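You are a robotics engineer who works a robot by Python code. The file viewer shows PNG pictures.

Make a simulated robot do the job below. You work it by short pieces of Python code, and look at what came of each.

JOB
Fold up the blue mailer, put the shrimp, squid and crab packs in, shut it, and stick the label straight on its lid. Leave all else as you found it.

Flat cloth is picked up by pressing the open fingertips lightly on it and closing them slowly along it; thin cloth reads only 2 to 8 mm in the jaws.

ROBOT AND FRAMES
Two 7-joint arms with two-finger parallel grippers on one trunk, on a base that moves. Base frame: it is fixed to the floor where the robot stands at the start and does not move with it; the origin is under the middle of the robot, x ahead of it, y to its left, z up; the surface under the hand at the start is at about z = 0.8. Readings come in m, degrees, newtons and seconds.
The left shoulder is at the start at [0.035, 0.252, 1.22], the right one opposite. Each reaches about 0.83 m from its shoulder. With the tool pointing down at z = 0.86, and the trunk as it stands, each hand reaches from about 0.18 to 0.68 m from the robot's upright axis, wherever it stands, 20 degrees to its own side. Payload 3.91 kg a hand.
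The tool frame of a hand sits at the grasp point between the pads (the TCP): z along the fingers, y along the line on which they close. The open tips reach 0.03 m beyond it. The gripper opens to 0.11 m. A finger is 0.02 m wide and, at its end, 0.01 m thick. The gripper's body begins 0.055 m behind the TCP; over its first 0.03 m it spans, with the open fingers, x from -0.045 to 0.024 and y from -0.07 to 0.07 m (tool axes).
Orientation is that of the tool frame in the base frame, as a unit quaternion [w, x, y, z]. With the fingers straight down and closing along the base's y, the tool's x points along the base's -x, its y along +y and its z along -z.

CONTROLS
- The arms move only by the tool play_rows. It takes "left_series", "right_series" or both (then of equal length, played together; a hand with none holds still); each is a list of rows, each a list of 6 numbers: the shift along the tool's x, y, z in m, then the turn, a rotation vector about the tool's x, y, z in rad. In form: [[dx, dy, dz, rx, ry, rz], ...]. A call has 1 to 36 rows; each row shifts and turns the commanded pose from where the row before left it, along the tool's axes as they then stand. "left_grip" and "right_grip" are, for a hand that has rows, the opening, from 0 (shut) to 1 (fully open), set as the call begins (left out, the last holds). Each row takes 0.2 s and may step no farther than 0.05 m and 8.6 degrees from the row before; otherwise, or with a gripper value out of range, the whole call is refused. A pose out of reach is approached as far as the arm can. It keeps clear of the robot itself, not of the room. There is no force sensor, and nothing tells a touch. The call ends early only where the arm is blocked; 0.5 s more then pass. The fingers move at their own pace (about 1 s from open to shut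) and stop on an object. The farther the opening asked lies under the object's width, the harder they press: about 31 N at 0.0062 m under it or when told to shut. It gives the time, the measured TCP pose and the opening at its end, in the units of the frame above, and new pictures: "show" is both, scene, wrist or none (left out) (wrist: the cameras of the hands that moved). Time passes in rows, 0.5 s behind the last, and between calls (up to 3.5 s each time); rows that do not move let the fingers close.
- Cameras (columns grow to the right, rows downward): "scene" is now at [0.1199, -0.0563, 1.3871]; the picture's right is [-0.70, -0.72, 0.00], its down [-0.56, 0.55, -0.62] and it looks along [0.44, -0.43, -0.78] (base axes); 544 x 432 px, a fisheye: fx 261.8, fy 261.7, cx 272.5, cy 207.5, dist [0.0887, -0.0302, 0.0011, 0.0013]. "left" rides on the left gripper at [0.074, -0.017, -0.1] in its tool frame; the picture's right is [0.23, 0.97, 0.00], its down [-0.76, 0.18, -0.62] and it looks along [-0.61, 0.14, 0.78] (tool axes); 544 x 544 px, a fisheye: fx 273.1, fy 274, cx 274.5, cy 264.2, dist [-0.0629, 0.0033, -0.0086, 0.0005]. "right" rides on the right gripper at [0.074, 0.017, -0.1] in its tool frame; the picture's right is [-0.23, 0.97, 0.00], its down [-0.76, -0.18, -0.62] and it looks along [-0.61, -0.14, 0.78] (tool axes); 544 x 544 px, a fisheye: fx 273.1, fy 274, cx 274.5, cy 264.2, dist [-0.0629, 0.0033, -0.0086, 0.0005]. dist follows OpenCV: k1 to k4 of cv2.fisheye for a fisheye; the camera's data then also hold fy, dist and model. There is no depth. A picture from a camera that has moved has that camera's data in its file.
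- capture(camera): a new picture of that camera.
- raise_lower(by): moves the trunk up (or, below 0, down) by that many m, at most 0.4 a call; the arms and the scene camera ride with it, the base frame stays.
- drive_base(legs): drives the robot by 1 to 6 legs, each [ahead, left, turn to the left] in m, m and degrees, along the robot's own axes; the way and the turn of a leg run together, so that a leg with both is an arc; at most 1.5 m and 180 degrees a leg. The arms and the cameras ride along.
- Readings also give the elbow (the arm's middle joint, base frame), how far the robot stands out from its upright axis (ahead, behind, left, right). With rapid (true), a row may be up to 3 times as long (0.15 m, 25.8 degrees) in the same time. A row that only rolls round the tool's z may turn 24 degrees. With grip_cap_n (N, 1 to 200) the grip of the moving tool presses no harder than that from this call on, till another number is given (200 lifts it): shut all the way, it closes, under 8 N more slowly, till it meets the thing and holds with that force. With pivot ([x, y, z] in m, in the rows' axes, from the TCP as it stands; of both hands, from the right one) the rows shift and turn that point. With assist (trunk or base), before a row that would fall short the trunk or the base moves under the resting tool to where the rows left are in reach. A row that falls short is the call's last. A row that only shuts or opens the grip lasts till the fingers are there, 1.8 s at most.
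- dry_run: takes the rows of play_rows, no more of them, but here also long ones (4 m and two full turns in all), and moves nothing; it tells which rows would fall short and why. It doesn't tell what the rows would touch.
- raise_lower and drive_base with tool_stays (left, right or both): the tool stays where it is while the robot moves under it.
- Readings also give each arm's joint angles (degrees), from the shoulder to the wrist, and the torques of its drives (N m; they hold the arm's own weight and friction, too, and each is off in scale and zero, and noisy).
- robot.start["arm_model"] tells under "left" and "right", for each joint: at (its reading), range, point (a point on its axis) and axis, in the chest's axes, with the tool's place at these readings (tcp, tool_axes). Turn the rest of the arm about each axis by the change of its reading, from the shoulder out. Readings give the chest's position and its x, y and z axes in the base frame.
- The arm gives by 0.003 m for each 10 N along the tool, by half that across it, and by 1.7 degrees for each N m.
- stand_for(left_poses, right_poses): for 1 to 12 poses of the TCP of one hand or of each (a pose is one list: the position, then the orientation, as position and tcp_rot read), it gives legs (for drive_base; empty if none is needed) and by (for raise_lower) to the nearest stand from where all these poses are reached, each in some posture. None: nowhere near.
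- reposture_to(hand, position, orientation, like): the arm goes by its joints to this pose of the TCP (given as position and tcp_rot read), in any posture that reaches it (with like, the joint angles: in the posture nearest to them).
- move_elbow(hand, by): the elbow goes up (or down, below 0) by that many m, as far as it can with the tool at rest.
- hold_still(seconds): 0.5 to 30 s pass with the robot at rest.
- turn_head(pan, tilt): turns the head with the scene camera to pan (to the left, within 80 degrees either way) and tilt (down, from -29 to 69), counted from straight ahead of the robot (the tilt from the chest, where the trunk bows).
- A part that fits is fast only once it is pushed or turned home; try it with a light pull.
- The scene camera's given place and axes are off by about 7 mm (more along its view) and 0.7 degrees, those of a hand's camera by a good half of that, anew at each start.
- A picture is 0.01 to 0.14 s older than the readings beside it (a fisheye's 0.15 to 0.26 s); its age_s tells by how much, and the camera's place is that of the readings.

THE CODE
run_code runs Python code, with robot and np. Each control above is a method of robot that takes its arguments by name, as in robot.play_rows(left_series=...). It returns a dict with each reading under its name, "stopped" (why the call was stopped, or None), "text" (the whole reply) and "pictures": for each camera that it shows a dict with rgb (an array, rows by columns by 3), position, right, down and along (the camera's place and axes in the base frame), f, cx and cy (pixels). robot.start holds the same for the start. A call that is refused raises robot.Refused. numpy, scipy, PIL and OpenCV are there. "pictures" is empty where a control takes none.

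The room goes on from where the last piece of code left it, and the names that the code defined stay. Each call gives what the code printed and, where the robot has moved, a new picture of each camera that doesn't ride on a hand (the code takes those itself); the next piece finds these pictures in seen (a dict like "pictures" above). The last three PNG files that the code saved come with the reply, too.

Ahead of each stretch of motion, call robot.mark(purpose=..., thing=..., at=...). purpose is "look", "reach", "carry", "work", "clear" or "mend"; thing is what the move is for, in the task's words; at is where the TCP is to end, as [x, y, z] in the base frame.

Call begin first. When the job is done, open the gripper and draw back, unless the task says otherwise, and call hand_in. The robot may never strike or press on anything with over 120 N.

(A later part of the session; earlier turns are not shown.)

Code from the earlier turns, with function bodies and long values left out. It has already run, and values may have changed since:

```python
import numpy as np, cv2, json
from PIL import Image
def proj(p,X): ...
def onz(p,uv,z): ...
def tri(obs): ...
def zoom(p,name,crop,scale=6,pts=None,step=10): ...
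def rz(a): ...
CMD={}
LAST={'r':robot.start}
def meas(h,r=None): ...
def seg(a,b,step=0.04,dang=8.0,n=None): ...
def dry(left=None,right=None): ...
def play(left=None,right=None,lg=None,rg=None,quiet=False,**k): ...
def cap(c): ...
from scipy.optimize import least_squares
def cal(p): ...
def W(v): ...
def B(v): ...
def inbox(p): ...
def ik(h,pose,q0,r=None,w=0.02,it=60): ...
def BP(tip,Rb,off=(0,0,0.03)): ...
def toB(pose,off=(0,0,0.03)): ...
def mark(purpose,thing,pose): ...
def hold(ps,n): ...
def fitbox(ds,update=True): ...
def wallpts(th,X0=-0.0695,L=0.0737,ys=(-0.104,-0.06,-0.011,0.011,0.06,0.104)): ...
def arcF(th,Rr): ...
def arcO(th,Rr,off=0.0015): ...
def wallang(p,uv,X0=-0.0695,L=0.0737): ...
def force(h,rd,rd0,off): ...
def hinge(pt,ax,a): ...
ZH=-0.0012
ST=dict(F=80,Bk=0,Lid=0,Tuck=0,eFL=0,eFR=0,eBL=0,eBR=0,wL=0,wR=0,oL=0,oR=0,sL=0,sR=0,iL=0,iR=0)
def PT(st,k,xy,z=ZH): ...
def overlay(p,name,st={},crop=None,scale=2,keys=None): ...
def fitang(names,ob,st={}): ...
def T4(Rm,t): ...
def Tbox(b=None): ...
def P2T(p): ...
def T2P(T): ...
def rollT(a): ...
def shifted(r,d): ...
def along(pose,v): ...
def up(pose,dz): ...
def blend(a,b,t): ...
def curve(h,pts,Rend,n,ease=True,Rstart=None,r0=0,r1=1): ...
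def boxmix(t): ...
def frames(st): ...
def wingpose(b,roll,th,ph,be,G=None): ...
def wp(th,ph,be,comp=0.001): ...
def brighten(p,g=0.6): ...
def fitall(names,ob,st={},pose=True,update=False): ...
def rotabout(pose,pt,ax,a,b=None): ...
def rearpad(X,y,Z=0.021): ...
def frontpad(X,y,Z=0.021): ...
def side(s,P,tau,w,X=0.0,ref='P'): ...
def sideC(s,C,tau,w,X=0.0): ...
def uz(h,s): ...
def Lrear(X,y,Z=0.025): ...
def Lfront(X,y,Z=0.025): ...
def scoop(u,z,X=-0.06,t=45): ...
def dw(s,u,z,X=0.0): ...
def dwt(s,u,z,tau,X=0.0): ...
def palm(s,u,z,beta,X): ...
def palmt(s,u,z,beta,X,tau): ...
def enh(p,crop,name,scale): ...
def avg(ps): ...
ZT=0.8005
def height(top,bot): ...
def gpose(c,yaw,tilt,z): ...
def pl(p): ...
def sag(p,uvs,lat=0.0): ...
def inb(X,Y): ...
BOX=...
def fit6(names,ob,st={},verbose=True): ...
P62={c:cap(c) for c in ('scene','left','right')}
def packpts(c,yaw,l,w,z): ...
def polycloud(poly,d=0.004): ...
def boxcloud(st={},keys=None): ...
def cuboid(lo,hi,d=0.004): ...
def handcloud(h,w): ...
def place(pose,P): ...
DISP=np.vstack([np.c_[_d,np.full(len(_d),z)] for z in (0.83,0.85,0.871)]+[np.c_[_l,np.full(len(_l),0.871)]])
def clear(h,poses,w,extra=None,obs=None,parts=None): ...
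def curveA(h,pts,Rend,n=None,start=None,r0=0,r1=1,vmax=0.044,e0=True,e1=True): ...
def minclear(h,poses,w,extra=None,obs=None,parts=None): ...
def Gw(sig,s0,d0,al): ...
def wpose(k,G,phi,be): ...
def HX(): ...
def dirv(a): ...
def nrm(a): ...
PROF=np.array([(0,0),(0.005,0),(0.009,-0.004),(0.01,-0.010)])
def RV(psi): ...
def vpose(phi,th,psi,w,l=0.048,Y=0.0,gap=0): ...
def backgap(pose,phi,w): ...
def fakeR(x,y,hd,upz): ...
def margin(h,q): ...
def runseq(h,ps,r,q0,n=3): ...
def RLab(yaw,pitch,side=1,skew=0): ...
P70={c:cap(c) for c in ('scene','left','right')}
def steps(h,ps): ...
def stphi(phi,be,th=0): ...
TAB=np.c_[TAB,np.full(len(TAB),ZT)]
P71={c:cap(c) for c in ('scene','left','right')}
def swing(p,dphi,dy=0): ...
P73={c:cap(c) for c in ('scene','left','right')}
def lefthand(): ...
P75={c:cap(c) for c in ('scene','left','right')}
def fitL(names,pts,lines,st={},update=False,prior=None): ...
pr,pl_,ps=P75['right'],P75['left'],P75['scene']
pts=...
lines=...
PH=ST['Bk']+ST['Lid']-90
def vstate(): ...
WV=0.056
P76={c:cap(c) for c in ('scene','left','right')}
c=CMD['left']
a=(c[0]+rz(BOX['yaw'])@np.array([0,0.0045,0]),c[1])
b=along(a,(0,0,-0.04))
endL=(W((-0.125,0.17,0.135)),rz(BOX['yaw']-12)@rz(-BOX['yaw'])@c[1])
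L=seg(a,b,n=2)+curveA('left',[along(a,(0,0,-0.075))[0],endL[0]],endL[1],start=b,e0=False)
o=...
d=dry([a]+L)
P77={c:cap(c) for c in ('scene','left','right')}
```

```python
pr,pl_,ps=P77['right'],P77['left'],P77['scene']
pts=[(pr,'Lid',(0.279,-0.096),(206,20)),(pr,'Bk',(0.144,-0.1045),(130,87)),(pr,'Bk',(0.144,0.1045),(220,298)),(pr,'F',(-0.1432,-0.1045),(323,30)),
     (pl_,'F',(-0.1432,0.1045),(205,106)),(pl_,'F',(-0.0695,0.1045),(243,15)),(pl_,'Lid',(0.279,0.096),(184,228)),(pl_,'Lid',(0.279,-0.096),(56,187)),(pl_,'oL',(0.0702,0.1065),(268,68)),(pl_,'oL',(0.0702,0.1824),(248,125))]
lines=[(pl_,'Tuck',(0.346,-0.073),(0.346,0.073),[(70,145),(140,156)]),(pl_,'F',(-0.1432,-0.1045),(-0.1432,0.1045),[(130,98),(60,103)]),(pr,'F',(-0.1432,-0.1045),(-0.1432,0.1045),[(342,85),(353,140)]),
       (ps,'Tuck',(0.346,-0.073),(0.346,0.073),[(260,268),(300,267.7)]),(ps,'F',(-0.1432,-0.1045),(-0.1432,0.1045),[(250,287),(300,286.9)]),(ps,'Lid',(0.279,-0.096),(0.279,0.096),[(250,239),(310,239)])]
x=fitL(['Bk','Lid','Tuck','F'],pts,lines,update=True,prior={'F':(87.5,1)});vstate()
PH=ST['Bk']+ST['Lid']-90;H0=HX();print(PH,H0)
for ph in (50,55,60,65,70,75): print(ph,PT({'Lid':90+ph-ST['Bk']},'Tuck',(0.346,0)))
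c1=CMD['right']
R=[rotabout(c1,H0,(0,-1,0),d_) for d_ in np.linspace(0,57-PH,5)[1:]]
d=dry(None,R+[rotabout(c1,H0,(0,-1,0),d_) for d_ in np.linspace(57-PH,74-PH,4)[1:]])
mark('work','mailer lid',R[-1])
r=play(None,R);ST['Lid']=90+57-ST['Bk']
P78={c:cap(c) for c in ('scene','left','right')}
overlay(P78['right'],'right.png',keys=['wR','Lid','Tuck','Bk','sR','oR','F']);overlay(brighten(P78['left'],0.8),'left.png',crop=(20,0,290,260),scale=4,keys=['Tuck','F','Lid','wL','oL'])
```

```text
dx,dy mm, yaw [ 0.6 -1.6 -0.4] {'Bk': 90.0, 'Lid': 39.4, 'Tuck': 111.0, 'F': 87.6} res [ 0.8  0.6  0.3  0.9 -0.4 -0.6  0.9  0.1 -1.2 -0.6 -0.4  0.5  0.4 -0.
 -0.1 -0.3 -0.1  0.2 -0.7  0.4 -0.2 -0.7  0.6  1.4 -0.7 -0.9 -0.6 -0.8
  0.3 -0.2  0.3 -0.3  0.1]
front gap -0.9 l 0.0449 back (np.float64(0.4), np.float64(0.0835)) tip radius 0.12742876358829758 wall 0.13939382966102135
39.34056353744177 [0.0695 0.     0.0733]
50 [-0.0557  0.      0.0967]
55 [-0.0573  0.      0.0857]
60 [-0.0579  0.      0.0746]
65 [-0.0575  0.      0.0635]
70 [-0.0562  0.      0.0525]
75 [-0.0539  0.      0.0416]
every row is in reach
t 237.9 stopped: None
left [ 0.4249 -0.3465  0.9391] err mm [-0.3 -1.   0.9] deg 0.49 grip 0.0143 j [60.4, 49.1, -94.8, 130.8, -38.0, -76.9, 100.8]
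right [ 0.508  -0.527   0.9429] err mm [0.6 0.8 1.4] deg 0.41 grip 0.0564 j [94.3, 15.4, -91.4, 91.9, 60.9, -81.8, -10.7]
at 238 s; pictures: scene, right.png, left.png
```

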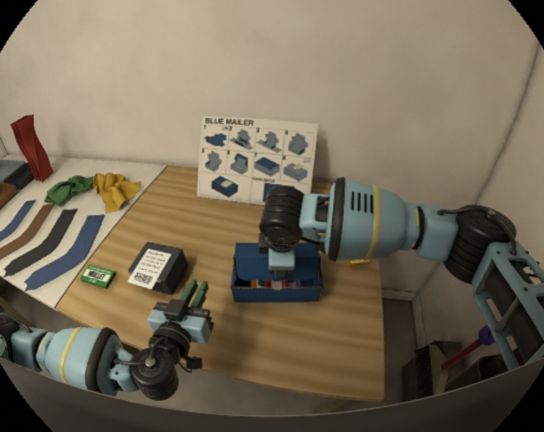

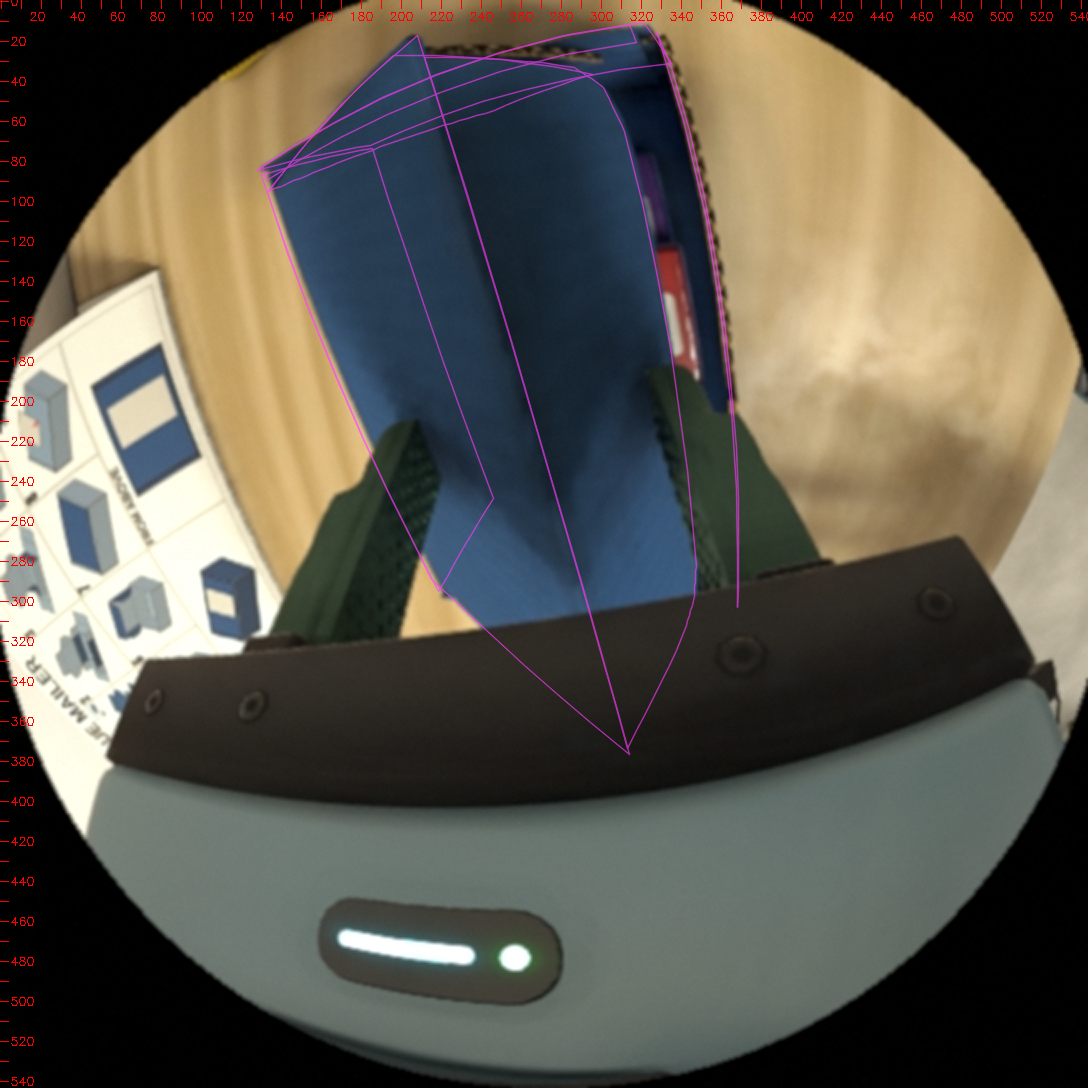

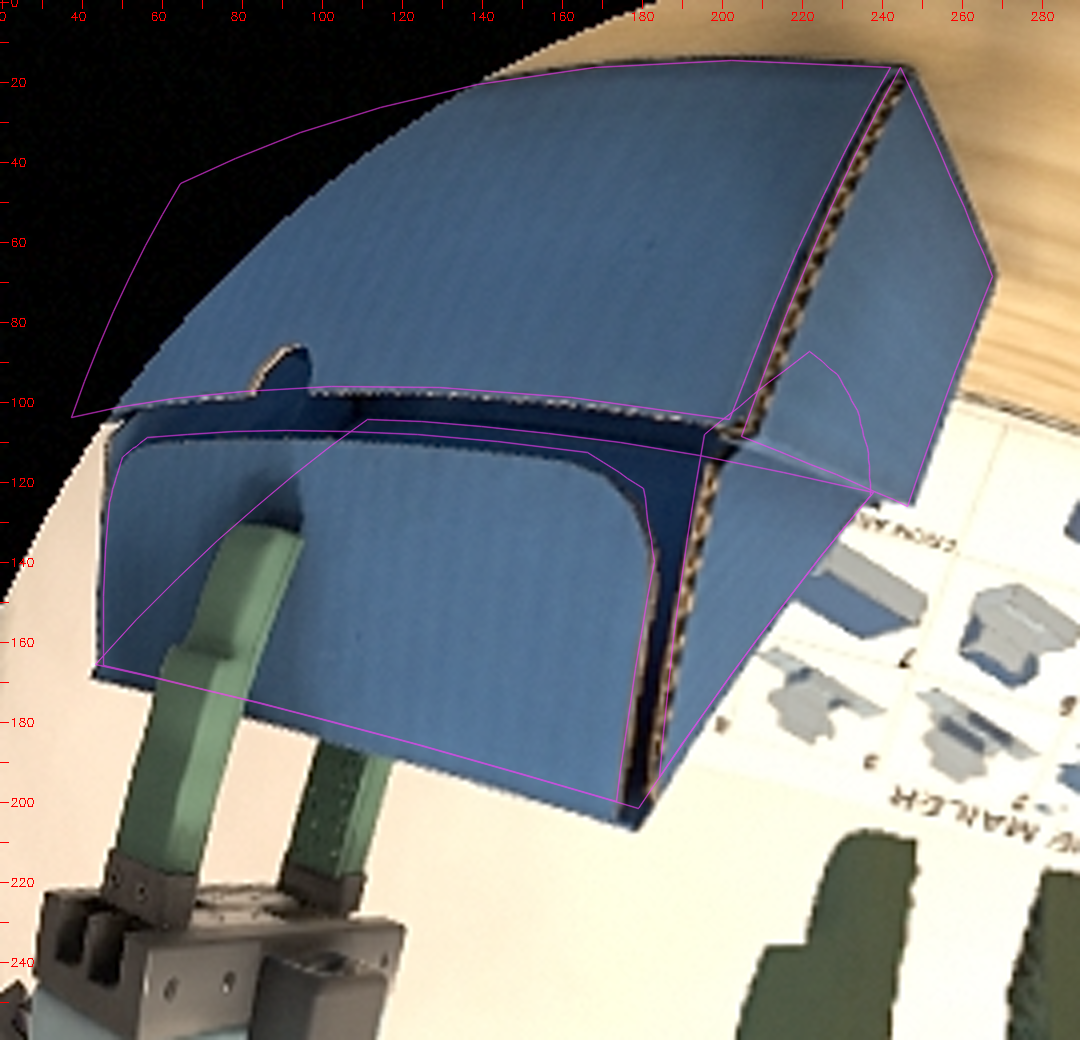

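```python
R=[rotabout(c1,H0,(0,-1,0),d_) for d_ in np.linspace(57-PH,71-PH,4)[1:]]
tip,Rb=toB(R[-1],(0,-WV/2,0.03));sb=(tip-H0)@dirv(71);gb=(tip-H0)@nrm(71);psi0=np.degrees(np.arctan2(Rb[0,2],-Rb[2,2]));print(tip,sb,gb,psi0)
def lidpress(phi,psi,s=sb,g=gb,Y=tip[1]):
    Rb=RV(psi);pts=np.array([(0,-WV/2-a,0.03+b) for a,b in PROF]);n=nrm(phi);off=((pts-pts[0])@Rb.T@n).min()
    c=H0+s*dirv(phi)+(g-off)*n;c[1]=Y;return BP(c,Rb,off=pts[0])
sq=[(72,24.5),(74,17),(77,10),(81,3),(85,-3),(89,-6),(92,-6),(93,-6)]
R+=[lidpress(*s) for s in sq]
print(steps('right',R));print(np.round([toB(p,(0,WV/2,0.03))[0][[0,2]] for p in R],4).tolist())
d=dry(None,R)
if 'every row' in d['text'] and steps('right',R)[1]<8.5:
    mark('work','mailer lid',R[-1])
    r=play(None,R);ST.update(Lid=91,Tuck=88,wL=88.5,wR=88.5)
    P79={c:cap(c) for c in ('scene','left','right')}
    overlay(P79['right'],'right.png',keys=['Lid','Bk','sR','oR','F']);overlay(brighten(P79['left'],0.8),'left.png',crop=(20,0,290,260),scale=4,keys=['F','Lid','oL'])
```

```text
[-0.0093 -0.0081  0.0999] 0.0831976142219172 -0.0005238576925258263 31.659436462558233
(np.float64(0.01), np.float64(7.5))
[[-0.0557, 0.0911], [-0.0568, 0.0808], [-0.0569, 0.0705], [-0.0607, 0.0753], [-0.0641, 0.0794], [-0.0668, 0.0818], [-0.0686, 0.0829], [-0.0693, 0.083], [-0.0693, 0.0805], [-0.0693, 0.0764], [-0.0692, 0.0751]]
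every row is in reach
t 240.3 stopped: None
left [ 0.4246 -0.3466  0.9394] err mm [-0.6 -1.1  1.2] deg 0.41 grip 0.0143 j [60.4, 49.1, -94.8, 130.8, -38.0, -76.9, 100.8]
right [ 0.5043 -0.5278  0.9068] err mm [-1.2  0.3  1.6] deg 0.5 grip 0.0554 j [90.8, 8.8, -87.9, 69.3, 81.2, -87.0, -29.9]
at 240 s; pictures: scene, right.png, left.png
```

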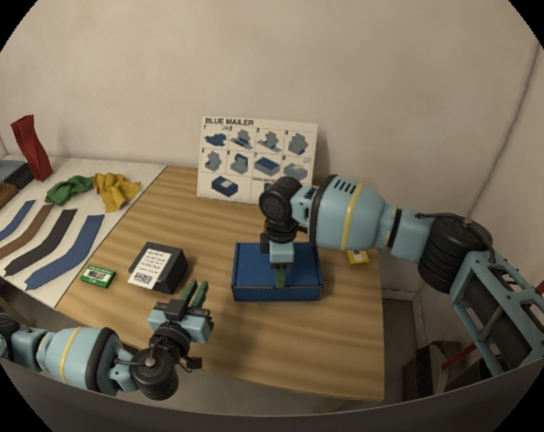

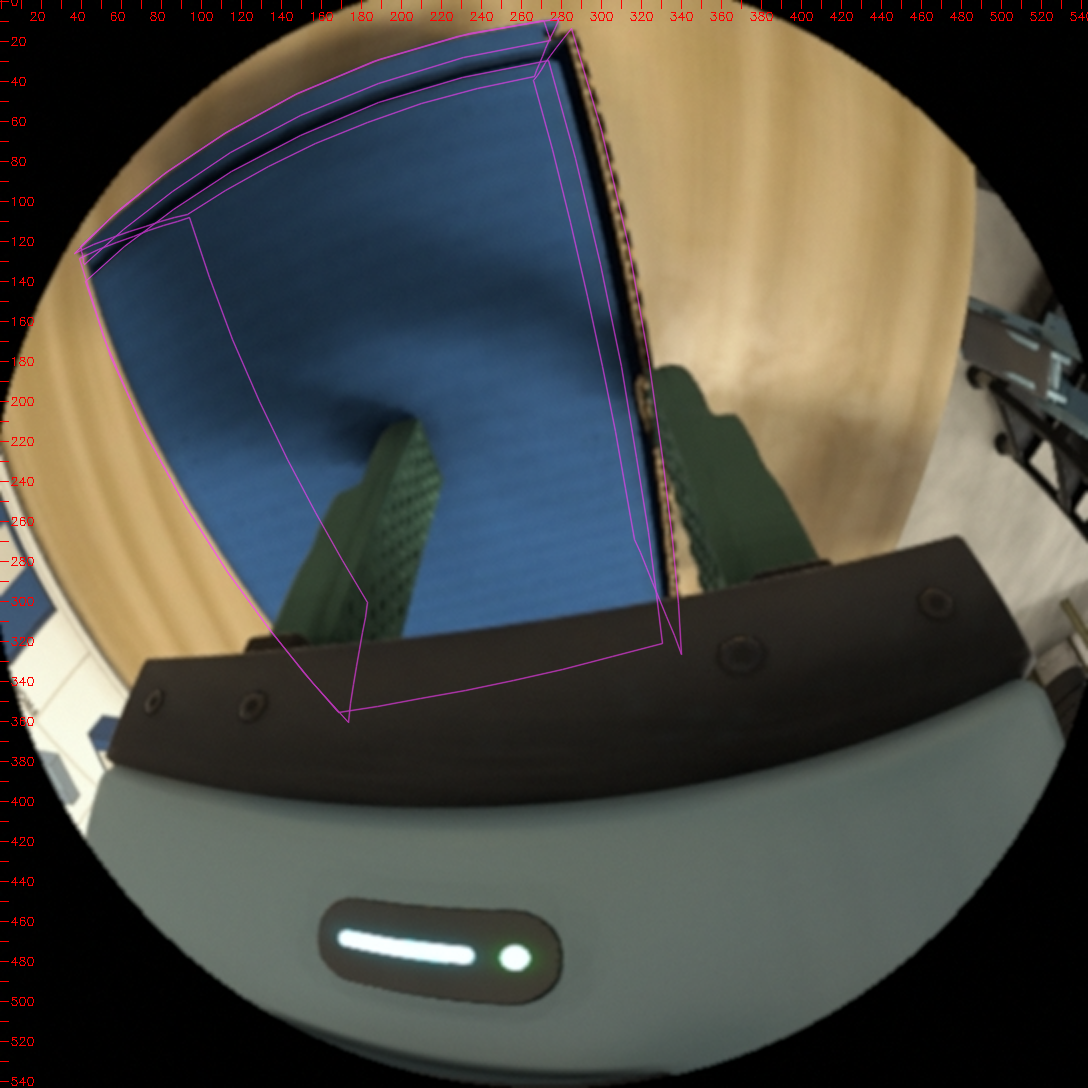

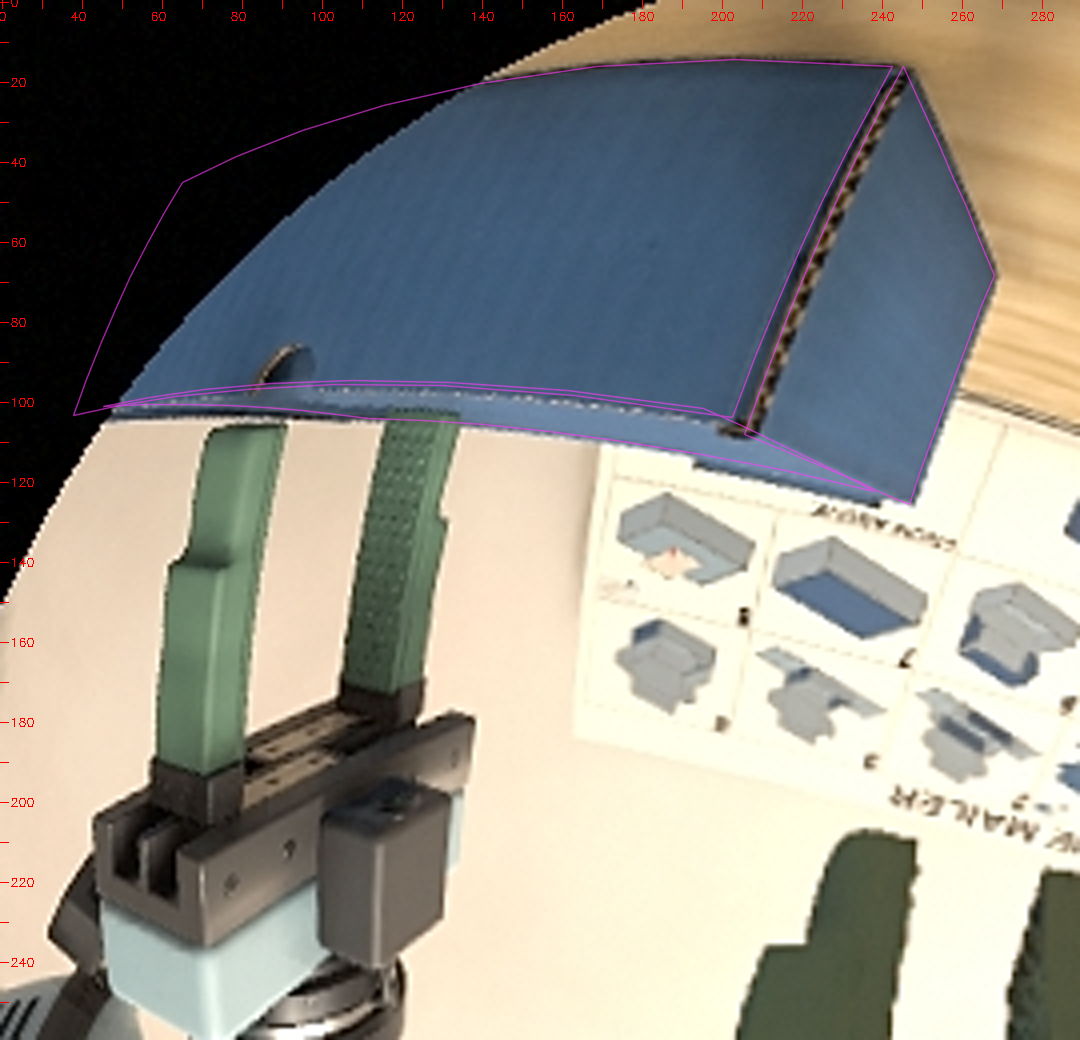

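```python
def sheetview(p,name,u0=-0.02,u1=0.46,v0=-0.01,v1=0.32,res=0.0005,uv=None):
    A=np.array([0.926,-0.242,0.80]);eu=np.array([0.821,-0.653,0.80])-A;eu/=np.linalg.norm(eu);ev=np.array([0.153,-0.037,0.258]);ev-=eu*(ev@eu);ev/=np.linalg.norm(ev)
    us=np.arange(u0,u1,res);vs=np.arange(v1,v0,-res);V,U=np.meshgrid(vs,us,indexing='ij')
    X=A+U.ravel()[:,None]*eu+V.ravel()[:,None]*ev
    m=proj(cal(p),X).astype(np.float32)
    im=cv2.remap(np.asarray(p['rgb']).astype(np.uint8),m[:,0].reshape(U.shape),m[:,1].reshape(U.shape),cv2.INTER_CUBIC)
    Image.fromarray(im).save(name);return im
a=sheetview(P71['left'],'a.png');b=sheetview(P78['right'],'b.png');c=sheetview(P71['right'],'c.png')
```

```text
at 240 s; pictures: a.png, b.png, c.png
```

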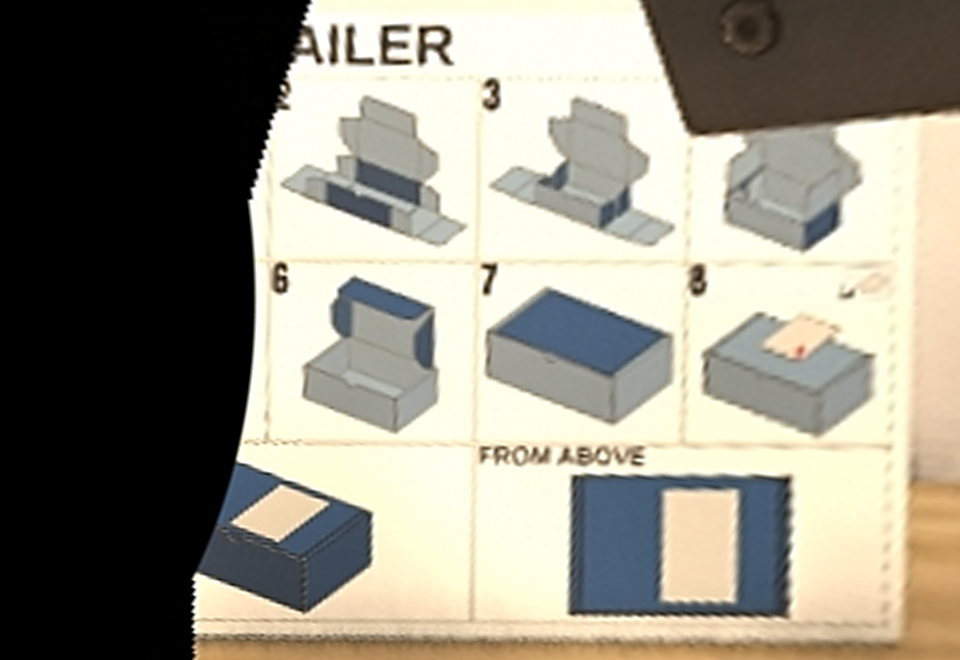

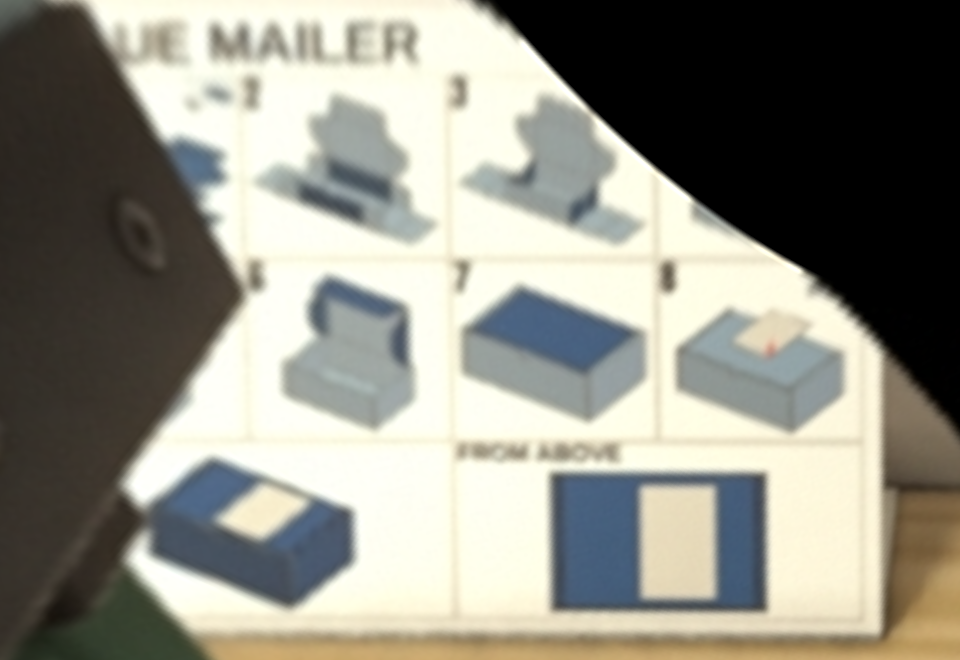

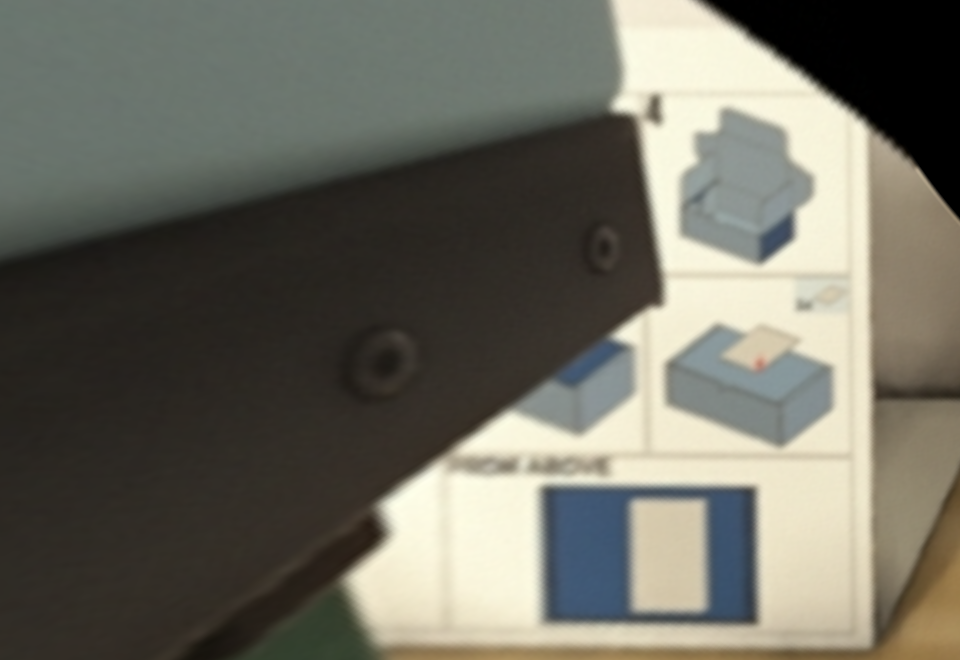

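```python
zoom(P70['left'],'a.png',(340,95,460,225),7);zoom(P77['left'],'b.png',(420,150,544,270),7);zoom(P73['left'],'c.png',(470,250,544,330),10)
```

```text
at 240 s; pictures: a.png, b.png, c.png
```

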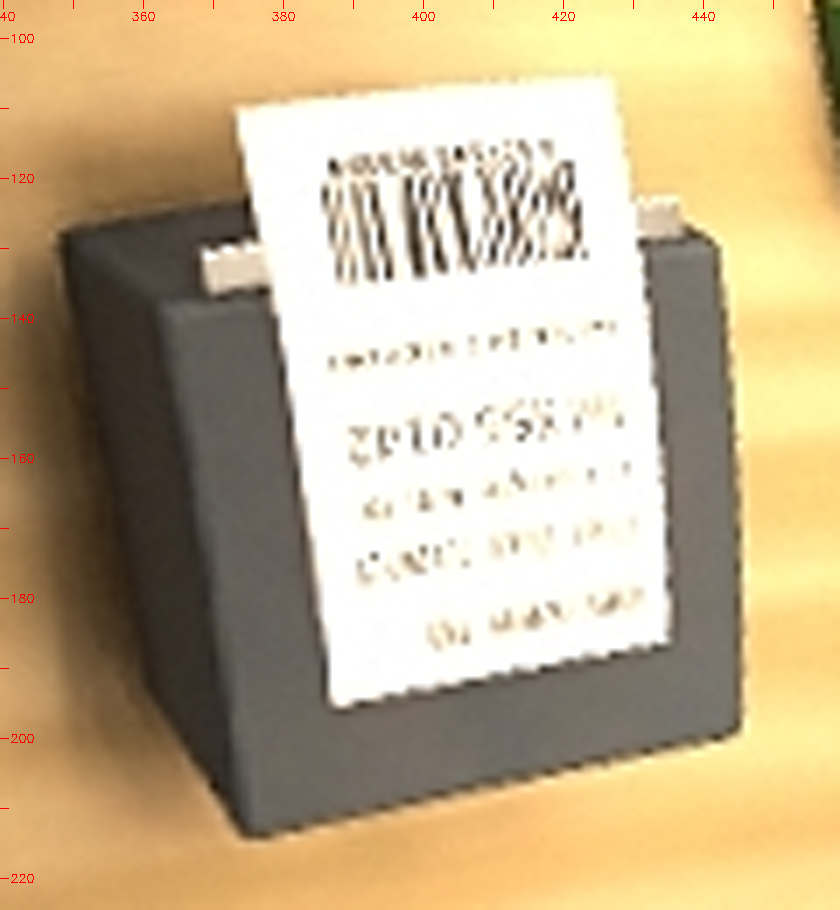

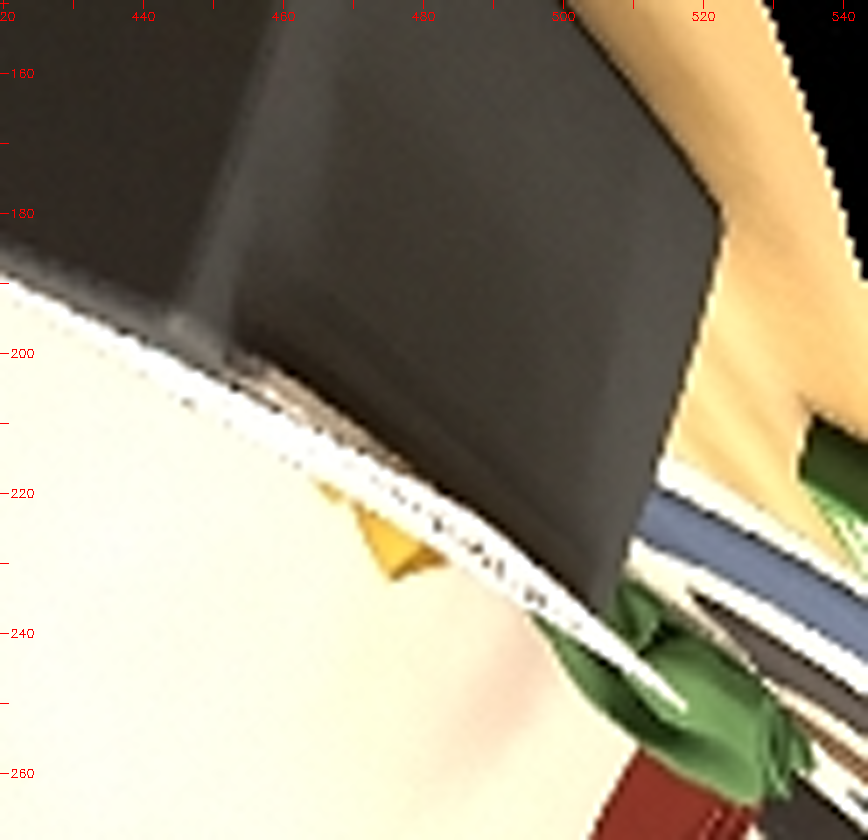

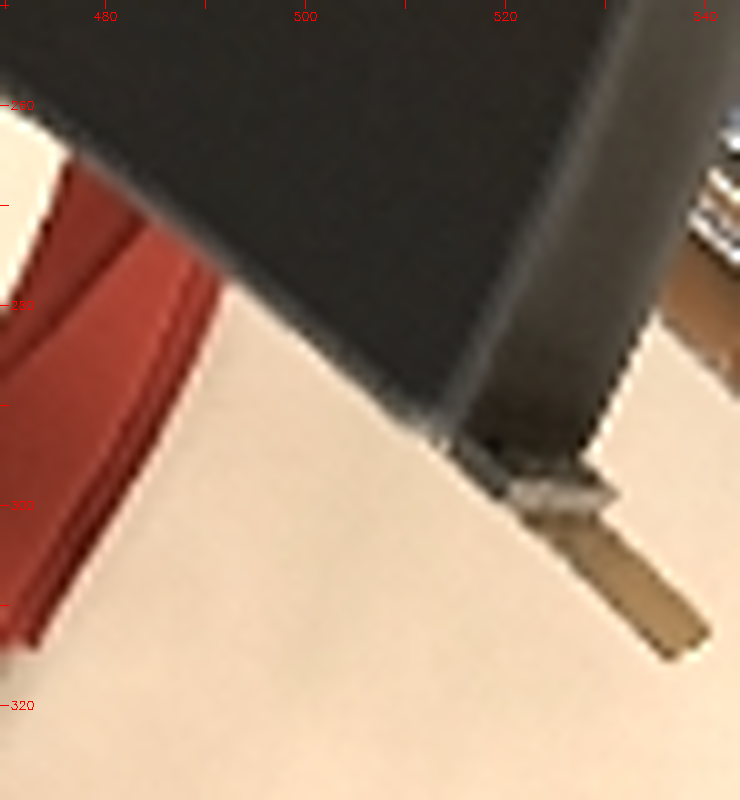

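```python
a,b,c,e=cal(P62['left']),cal(P70['left']),cal(P77['left']),cal(P73['left'])
LQ={}
for k,ob in {'nR':[(a,(241.5,86)),(b,(373.3,109.8)),(e,(536.5,315.5))],'nL':[(a,(343,152)),(b,(427,105.3)),(c,(518,251)),(e,(540.5,313))],'fL':[(a,(249,268)),(b,(435.3,186.3))],'fR':[(a,(163,225)),(b,(387,195.7))],
             'barR':[(a,(205.5,109)),(b,(368.3,130.5))],'barL':[(a,(332.5,189)),(b,(436.3,122.7))]}.items():
    X,res=tri(ob);LQ[k]=X;print(k,X,np.round(res,1))
for k,uv in {'nR':(241.5,86),'nL':(343,152),'fL':(249,268),'fR':(163,225),'barR':(205.5,109),'barL':(332.5,189)}.items(): print(k,onz(a,[uv],0.8715))
for k,uv in {'nR':(373.3,109.8),'nL':(427,105.3),'fL':(435.3,186.3),'fR':(387,195.7)}.items(): print(k,onz(b,[uv],0.8715))
```

```text
nR [ 0.4728 -0.2098  0.8756] [2.3 0.6 0.9]
nL [ 0.4921 -0.1372  0.876 ] [1.3 0.4 1.7 1.2]
fL [ 0.6061 -0.1641  0.8716] [0.3 0.2]
fR [ 0.5868 -0.2394  0.8723] [1.7 1. ]
barR [ 0.4946 -0.2271  0.8714] [0.7 0.3]
barL [ 0.5208 -0.1299  0.8698] [0.9 0.4]
nR [[ 0.4745 -0.2102  0.8715]]
nL [[ 0.4935 -0.1354  0.8715]]
fL [[ 0.6065 -0.1639  0.8715]]
fR [[ 0.5889 -0.2396  0.8715]]
barR [[ 0.495  -0.2273  0.8715]]
barL [[ 0.5208 -0.1307  0.8715]]
nR [[ 0.4732 -0.2091  0.8715]]
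nL [[ 0.493  -0.1346  0.8715]]
fL [[ 0.6059 -0.1642  0.8715]]
fR [[ 0.5858 -0.2396  0.8715]]
at 240 s; pictures: none, as the robot has not moved
```

```python
LN=np.array([0.4827,-0.1732,0.874]);LH=-14.1;lu=rz(LH)@np.array([1.,0,0])
def labgrip(pitch=14,depth=0.019,dz=0.0005):
    Rw=RLab(LH,pitch,-1);return (LN+depth*lu+np.array([0,0,dz])-0.03*Rw[:,2],Rw)
gLab=labgrip();preLab=(gLab[0]-0.035*lu,gLab[1])
L=curveA('left',[(0.40,-0.26,0.94),preLab[0]-0.03*lu+np.array([0,0,0.02]),preLab[0]],preLab[1],r1=0.95)
wR=BP((0.03,-0.018,0.15),RV(0))
R=curveA('right',[up(CMD['right'],0.05)[0],wR[0]],wR[1],n=5,r0=0.3);R=hold(R,len(L)-5)
TAB=polycloud([(0.1955,-0.71),(0.7,-0.85),(0.9,0.0),(0.41,0.02)],0.008)[:,:2];TAB=np.c_[TAB,np.full(len(TAB),ZT)]
print(len(L),steps('left',L),steps('right',R),minclear('left',L+[gLab],0.026,obs={'disp':DISP,'table':TAB}))
q=LAST['r']['left_joint angles']
for p in L+[gLab]: q,e,el=ik('left',p,q);print(margin('left',q),end=' ')
print(q,el)
tst=BP((-0.038,-0.018,0.09),RLab(0,20,-1))
d=dry(L+[gLab,up(gLab,0.04),up(tst,0.03),tst],hold(R,4))
```

```text
14 (np.float64(0.016), np.float64(7.8)) (np.float64(0.029), np.float64(2.2)) [(58, 'cam', 'table'), (53, 'cam', 'table'), (50, 'cam', 'table'), (50, 'cam', 'table'), (51, 'cam', 'table'), (54, 'cam', 'table'), (58, 'cam', 'table'), (51, 'f-', 'disp'), (42, 'f-', 'disp'), (38, 'f-', 'disp'), (36, 'f-', 'disp'), (31, 'f-', 'disp'), (26, 'f-', 'disp'), (21, 'f+', 'disp'), (5, 'f-', 'disp')]
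(13, 4) (12, 4) (11, 4) (11, 4) (11, 4) (11, 4) (12, 4) (13, 4) (15, 4) (17, 4) (19, 4) (22, 4) (24, 4) (26, 4) (30, 4) [ 41.6721  70.5174 -73.1769 114.1524 -54.7094 -40.6563  30.6068] [0.1276 0.0691 1.0995]
every row is in reach
at 240 s; pictures: scene
```

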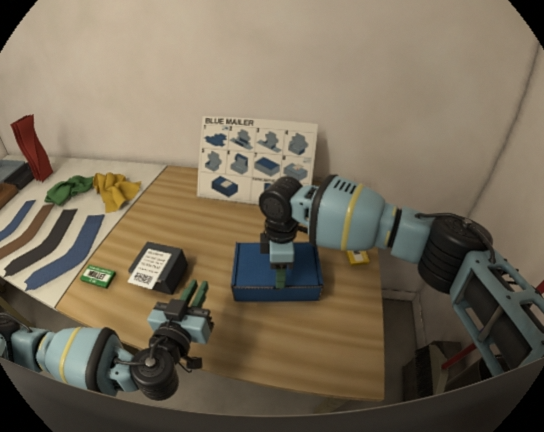

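```python
mark('clear','mailer lid',wR)
r=play(None,R[:5])
P80={c:cap(c) for c in ('scene','left','right')}
overlay(P80['right'],'right.png',keys=['Lid','Bk','sR','sL','F']);zoom(brighten(P80['left'],0.8),'left.png',(20,0,290,200),4);zoom(brighten(P80['scene'],0.7),'scene.png',(215,215,340,315),8)
```

```text
t 241.8 stopped: None
left [ 0.4252 -0.3464  0.9389] err mm [ 0.  -0.9  0.7] deg 0.49 grip 0.0143 j [60.3, 49.0, -94.9, 130.6, -38.0, -76.8, 100.9]
right [ 0.5738 -0.5387  0.9863] err mm [0.6 2.5 3.1] deg 0.33 grip 0.0559 j [98.7, 5.4, -85.2, 57.6, 82.0, -89.3, -38.5]
at 242 s; pictures: scene, right.png, left.png, scene.png
```

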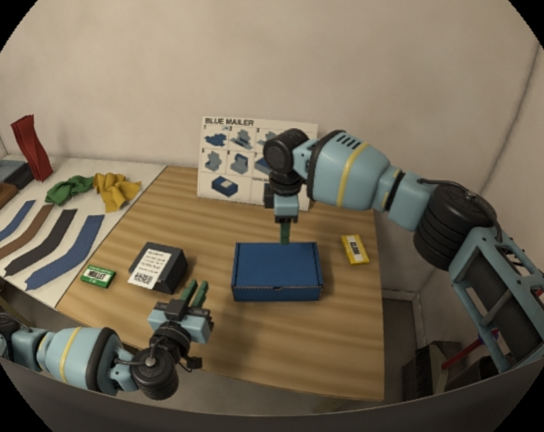

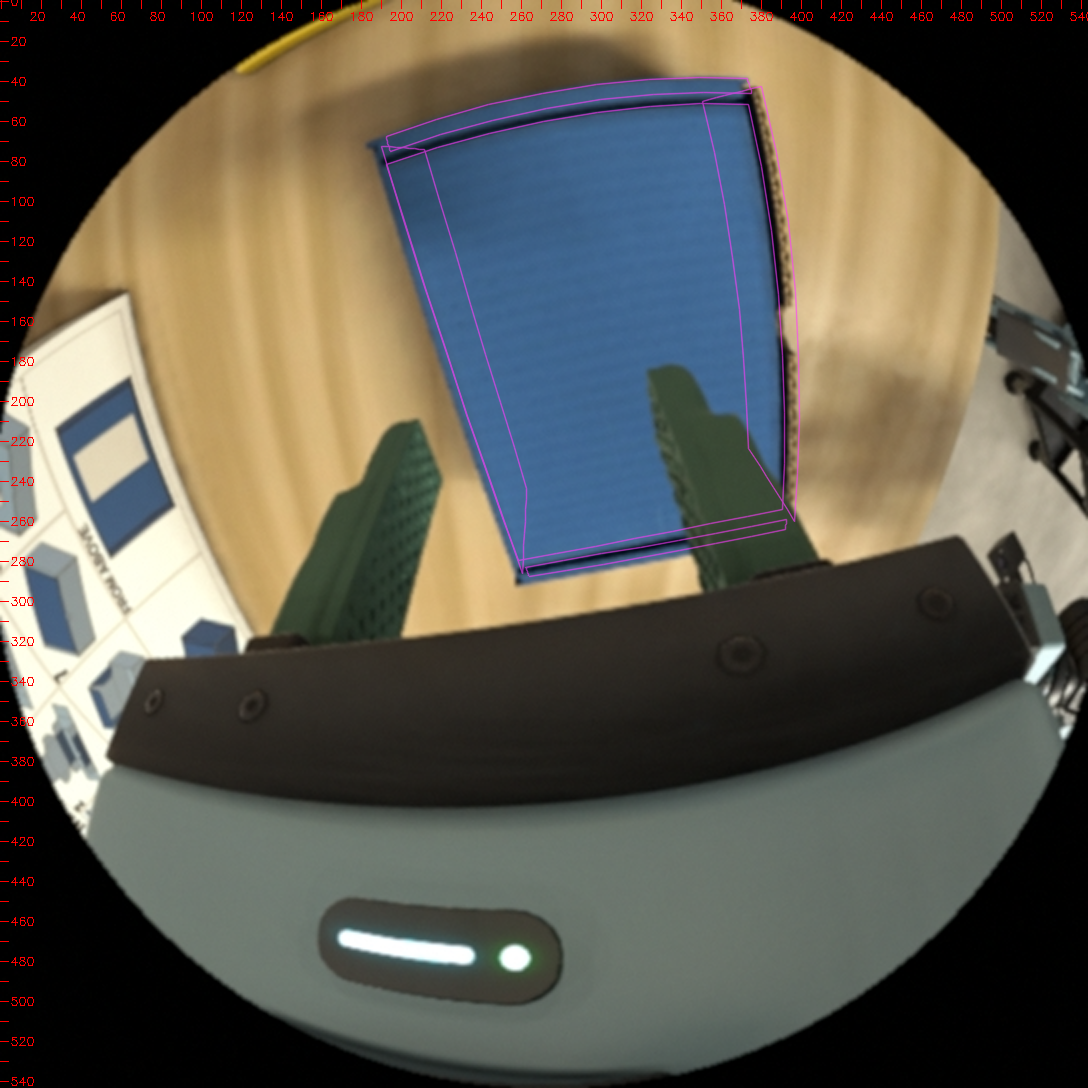

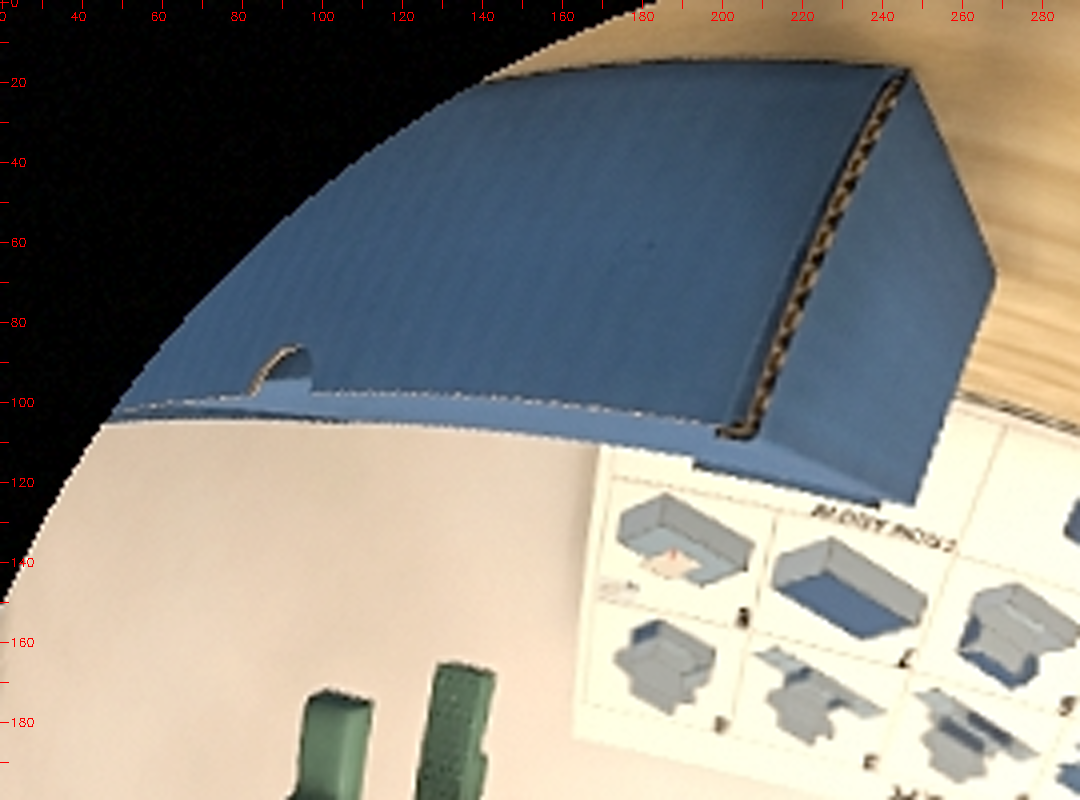

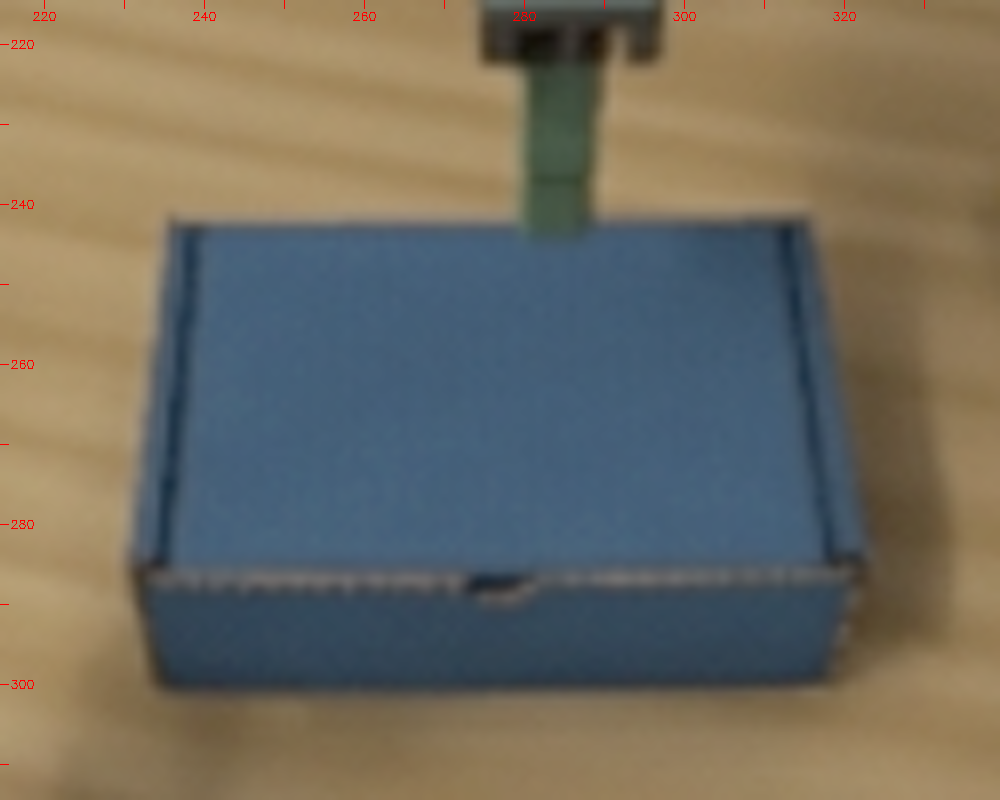

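```python
mark('reach','label',gLab)
r=play(L,None,lg=0.24)
P81={c:cap(c) for c in ('scene','left')}
lv=rz(LH)@np.array([0,1.,0]);LC=[LN+0.038*lv,LN-0.038*lv,LN+0.038*lv+0.1175*lu-np.array([0,0,0.002]),LN-0.038*lv+0.1175*lu-np.array([0,0,0.002]),LQ['barR'],LQ['barL']]
zoom(cal(P81['left']),'left.png',(140,40,420,340),3,pts=LC)
```

```text
t 245.1 stopped: None
left [ 0.4387 -0.1609  0.8812] err mm [-0.3  1.3 -0.6] deg 0.11 grip 0.0263 j [69.9, 74.0, -111.1, 118.0, -58.9, -52.2, 40.8]
right [ 0.5735 -0.5389  0.986 ] err mm [0.3 2.3 2.8] deg 0.37 grip 0.0559 j [98.8, 5.5, -85.3, 57.9, 81.9, -89.3, -38.3]
at 245 s; pictures: scene, left.png
```

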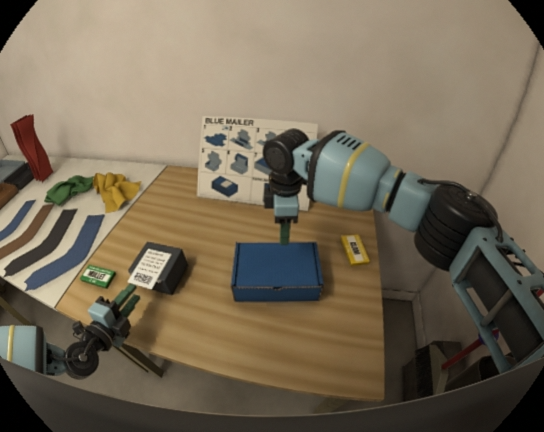

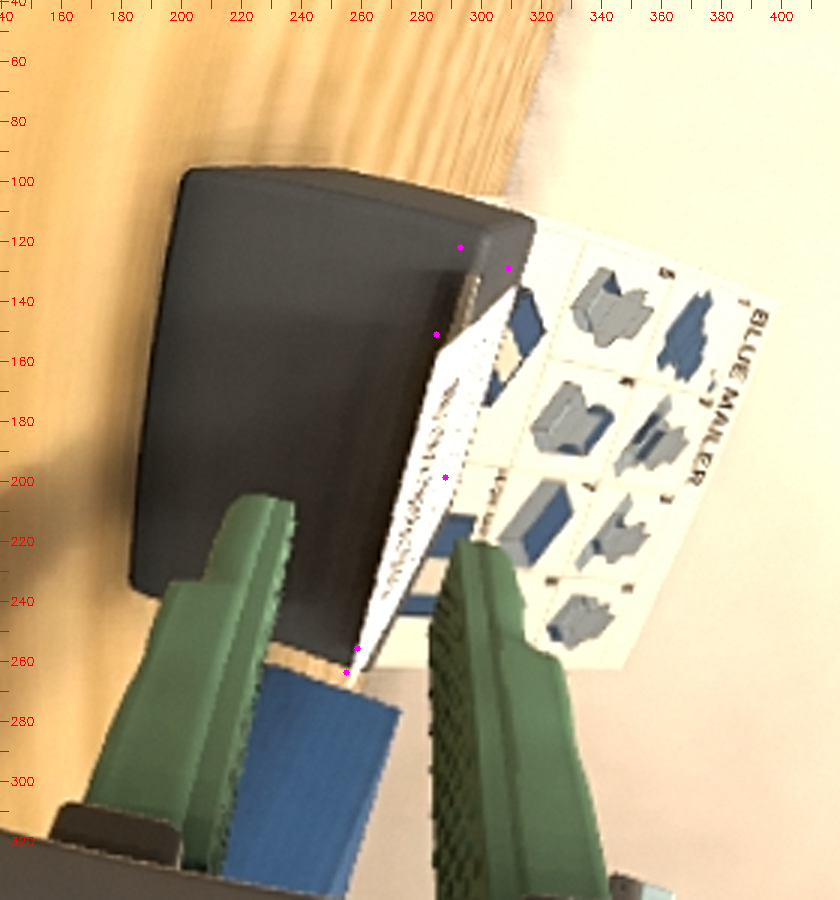

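```python
gLab=labgrip(depth=0.018,dz=0.001);gLab=(gLab[0]-0.002*lv,gLab[1])
r=play(seg(CMD['left'],gLab,n=3),None,quiet=True)
P82=cap('left')
r=play([gLab],None,lg=0.0,grip_cap_n=20)
P83={c:cap(c) for c in ('scene','left')}
zoom(P82,'a.png',(170,60,400,360),3);zoom(P83['left'],'left.png',(170,60,400,360),3)
```

```text
t 247.9 stopped: None
left [ 0.4715 -0.1731  0.8857] err mm [ 0.1 -0.7  3.4] deg 1.32 grip 0.0 j [73.3, 69.7, -111.4, 114.0, -56.0, -51.4, 40.6]
right [ 0.5718 -0.5404  0.9847] err mm [-1.4  0.8  1.5] deg 0.33 grip 0.0559 j [98.5, 5.4, -85.3, 57.6, 81.9, -89.1, -38.5]
at 248 s; pictures: scene, a.png, left.png
```

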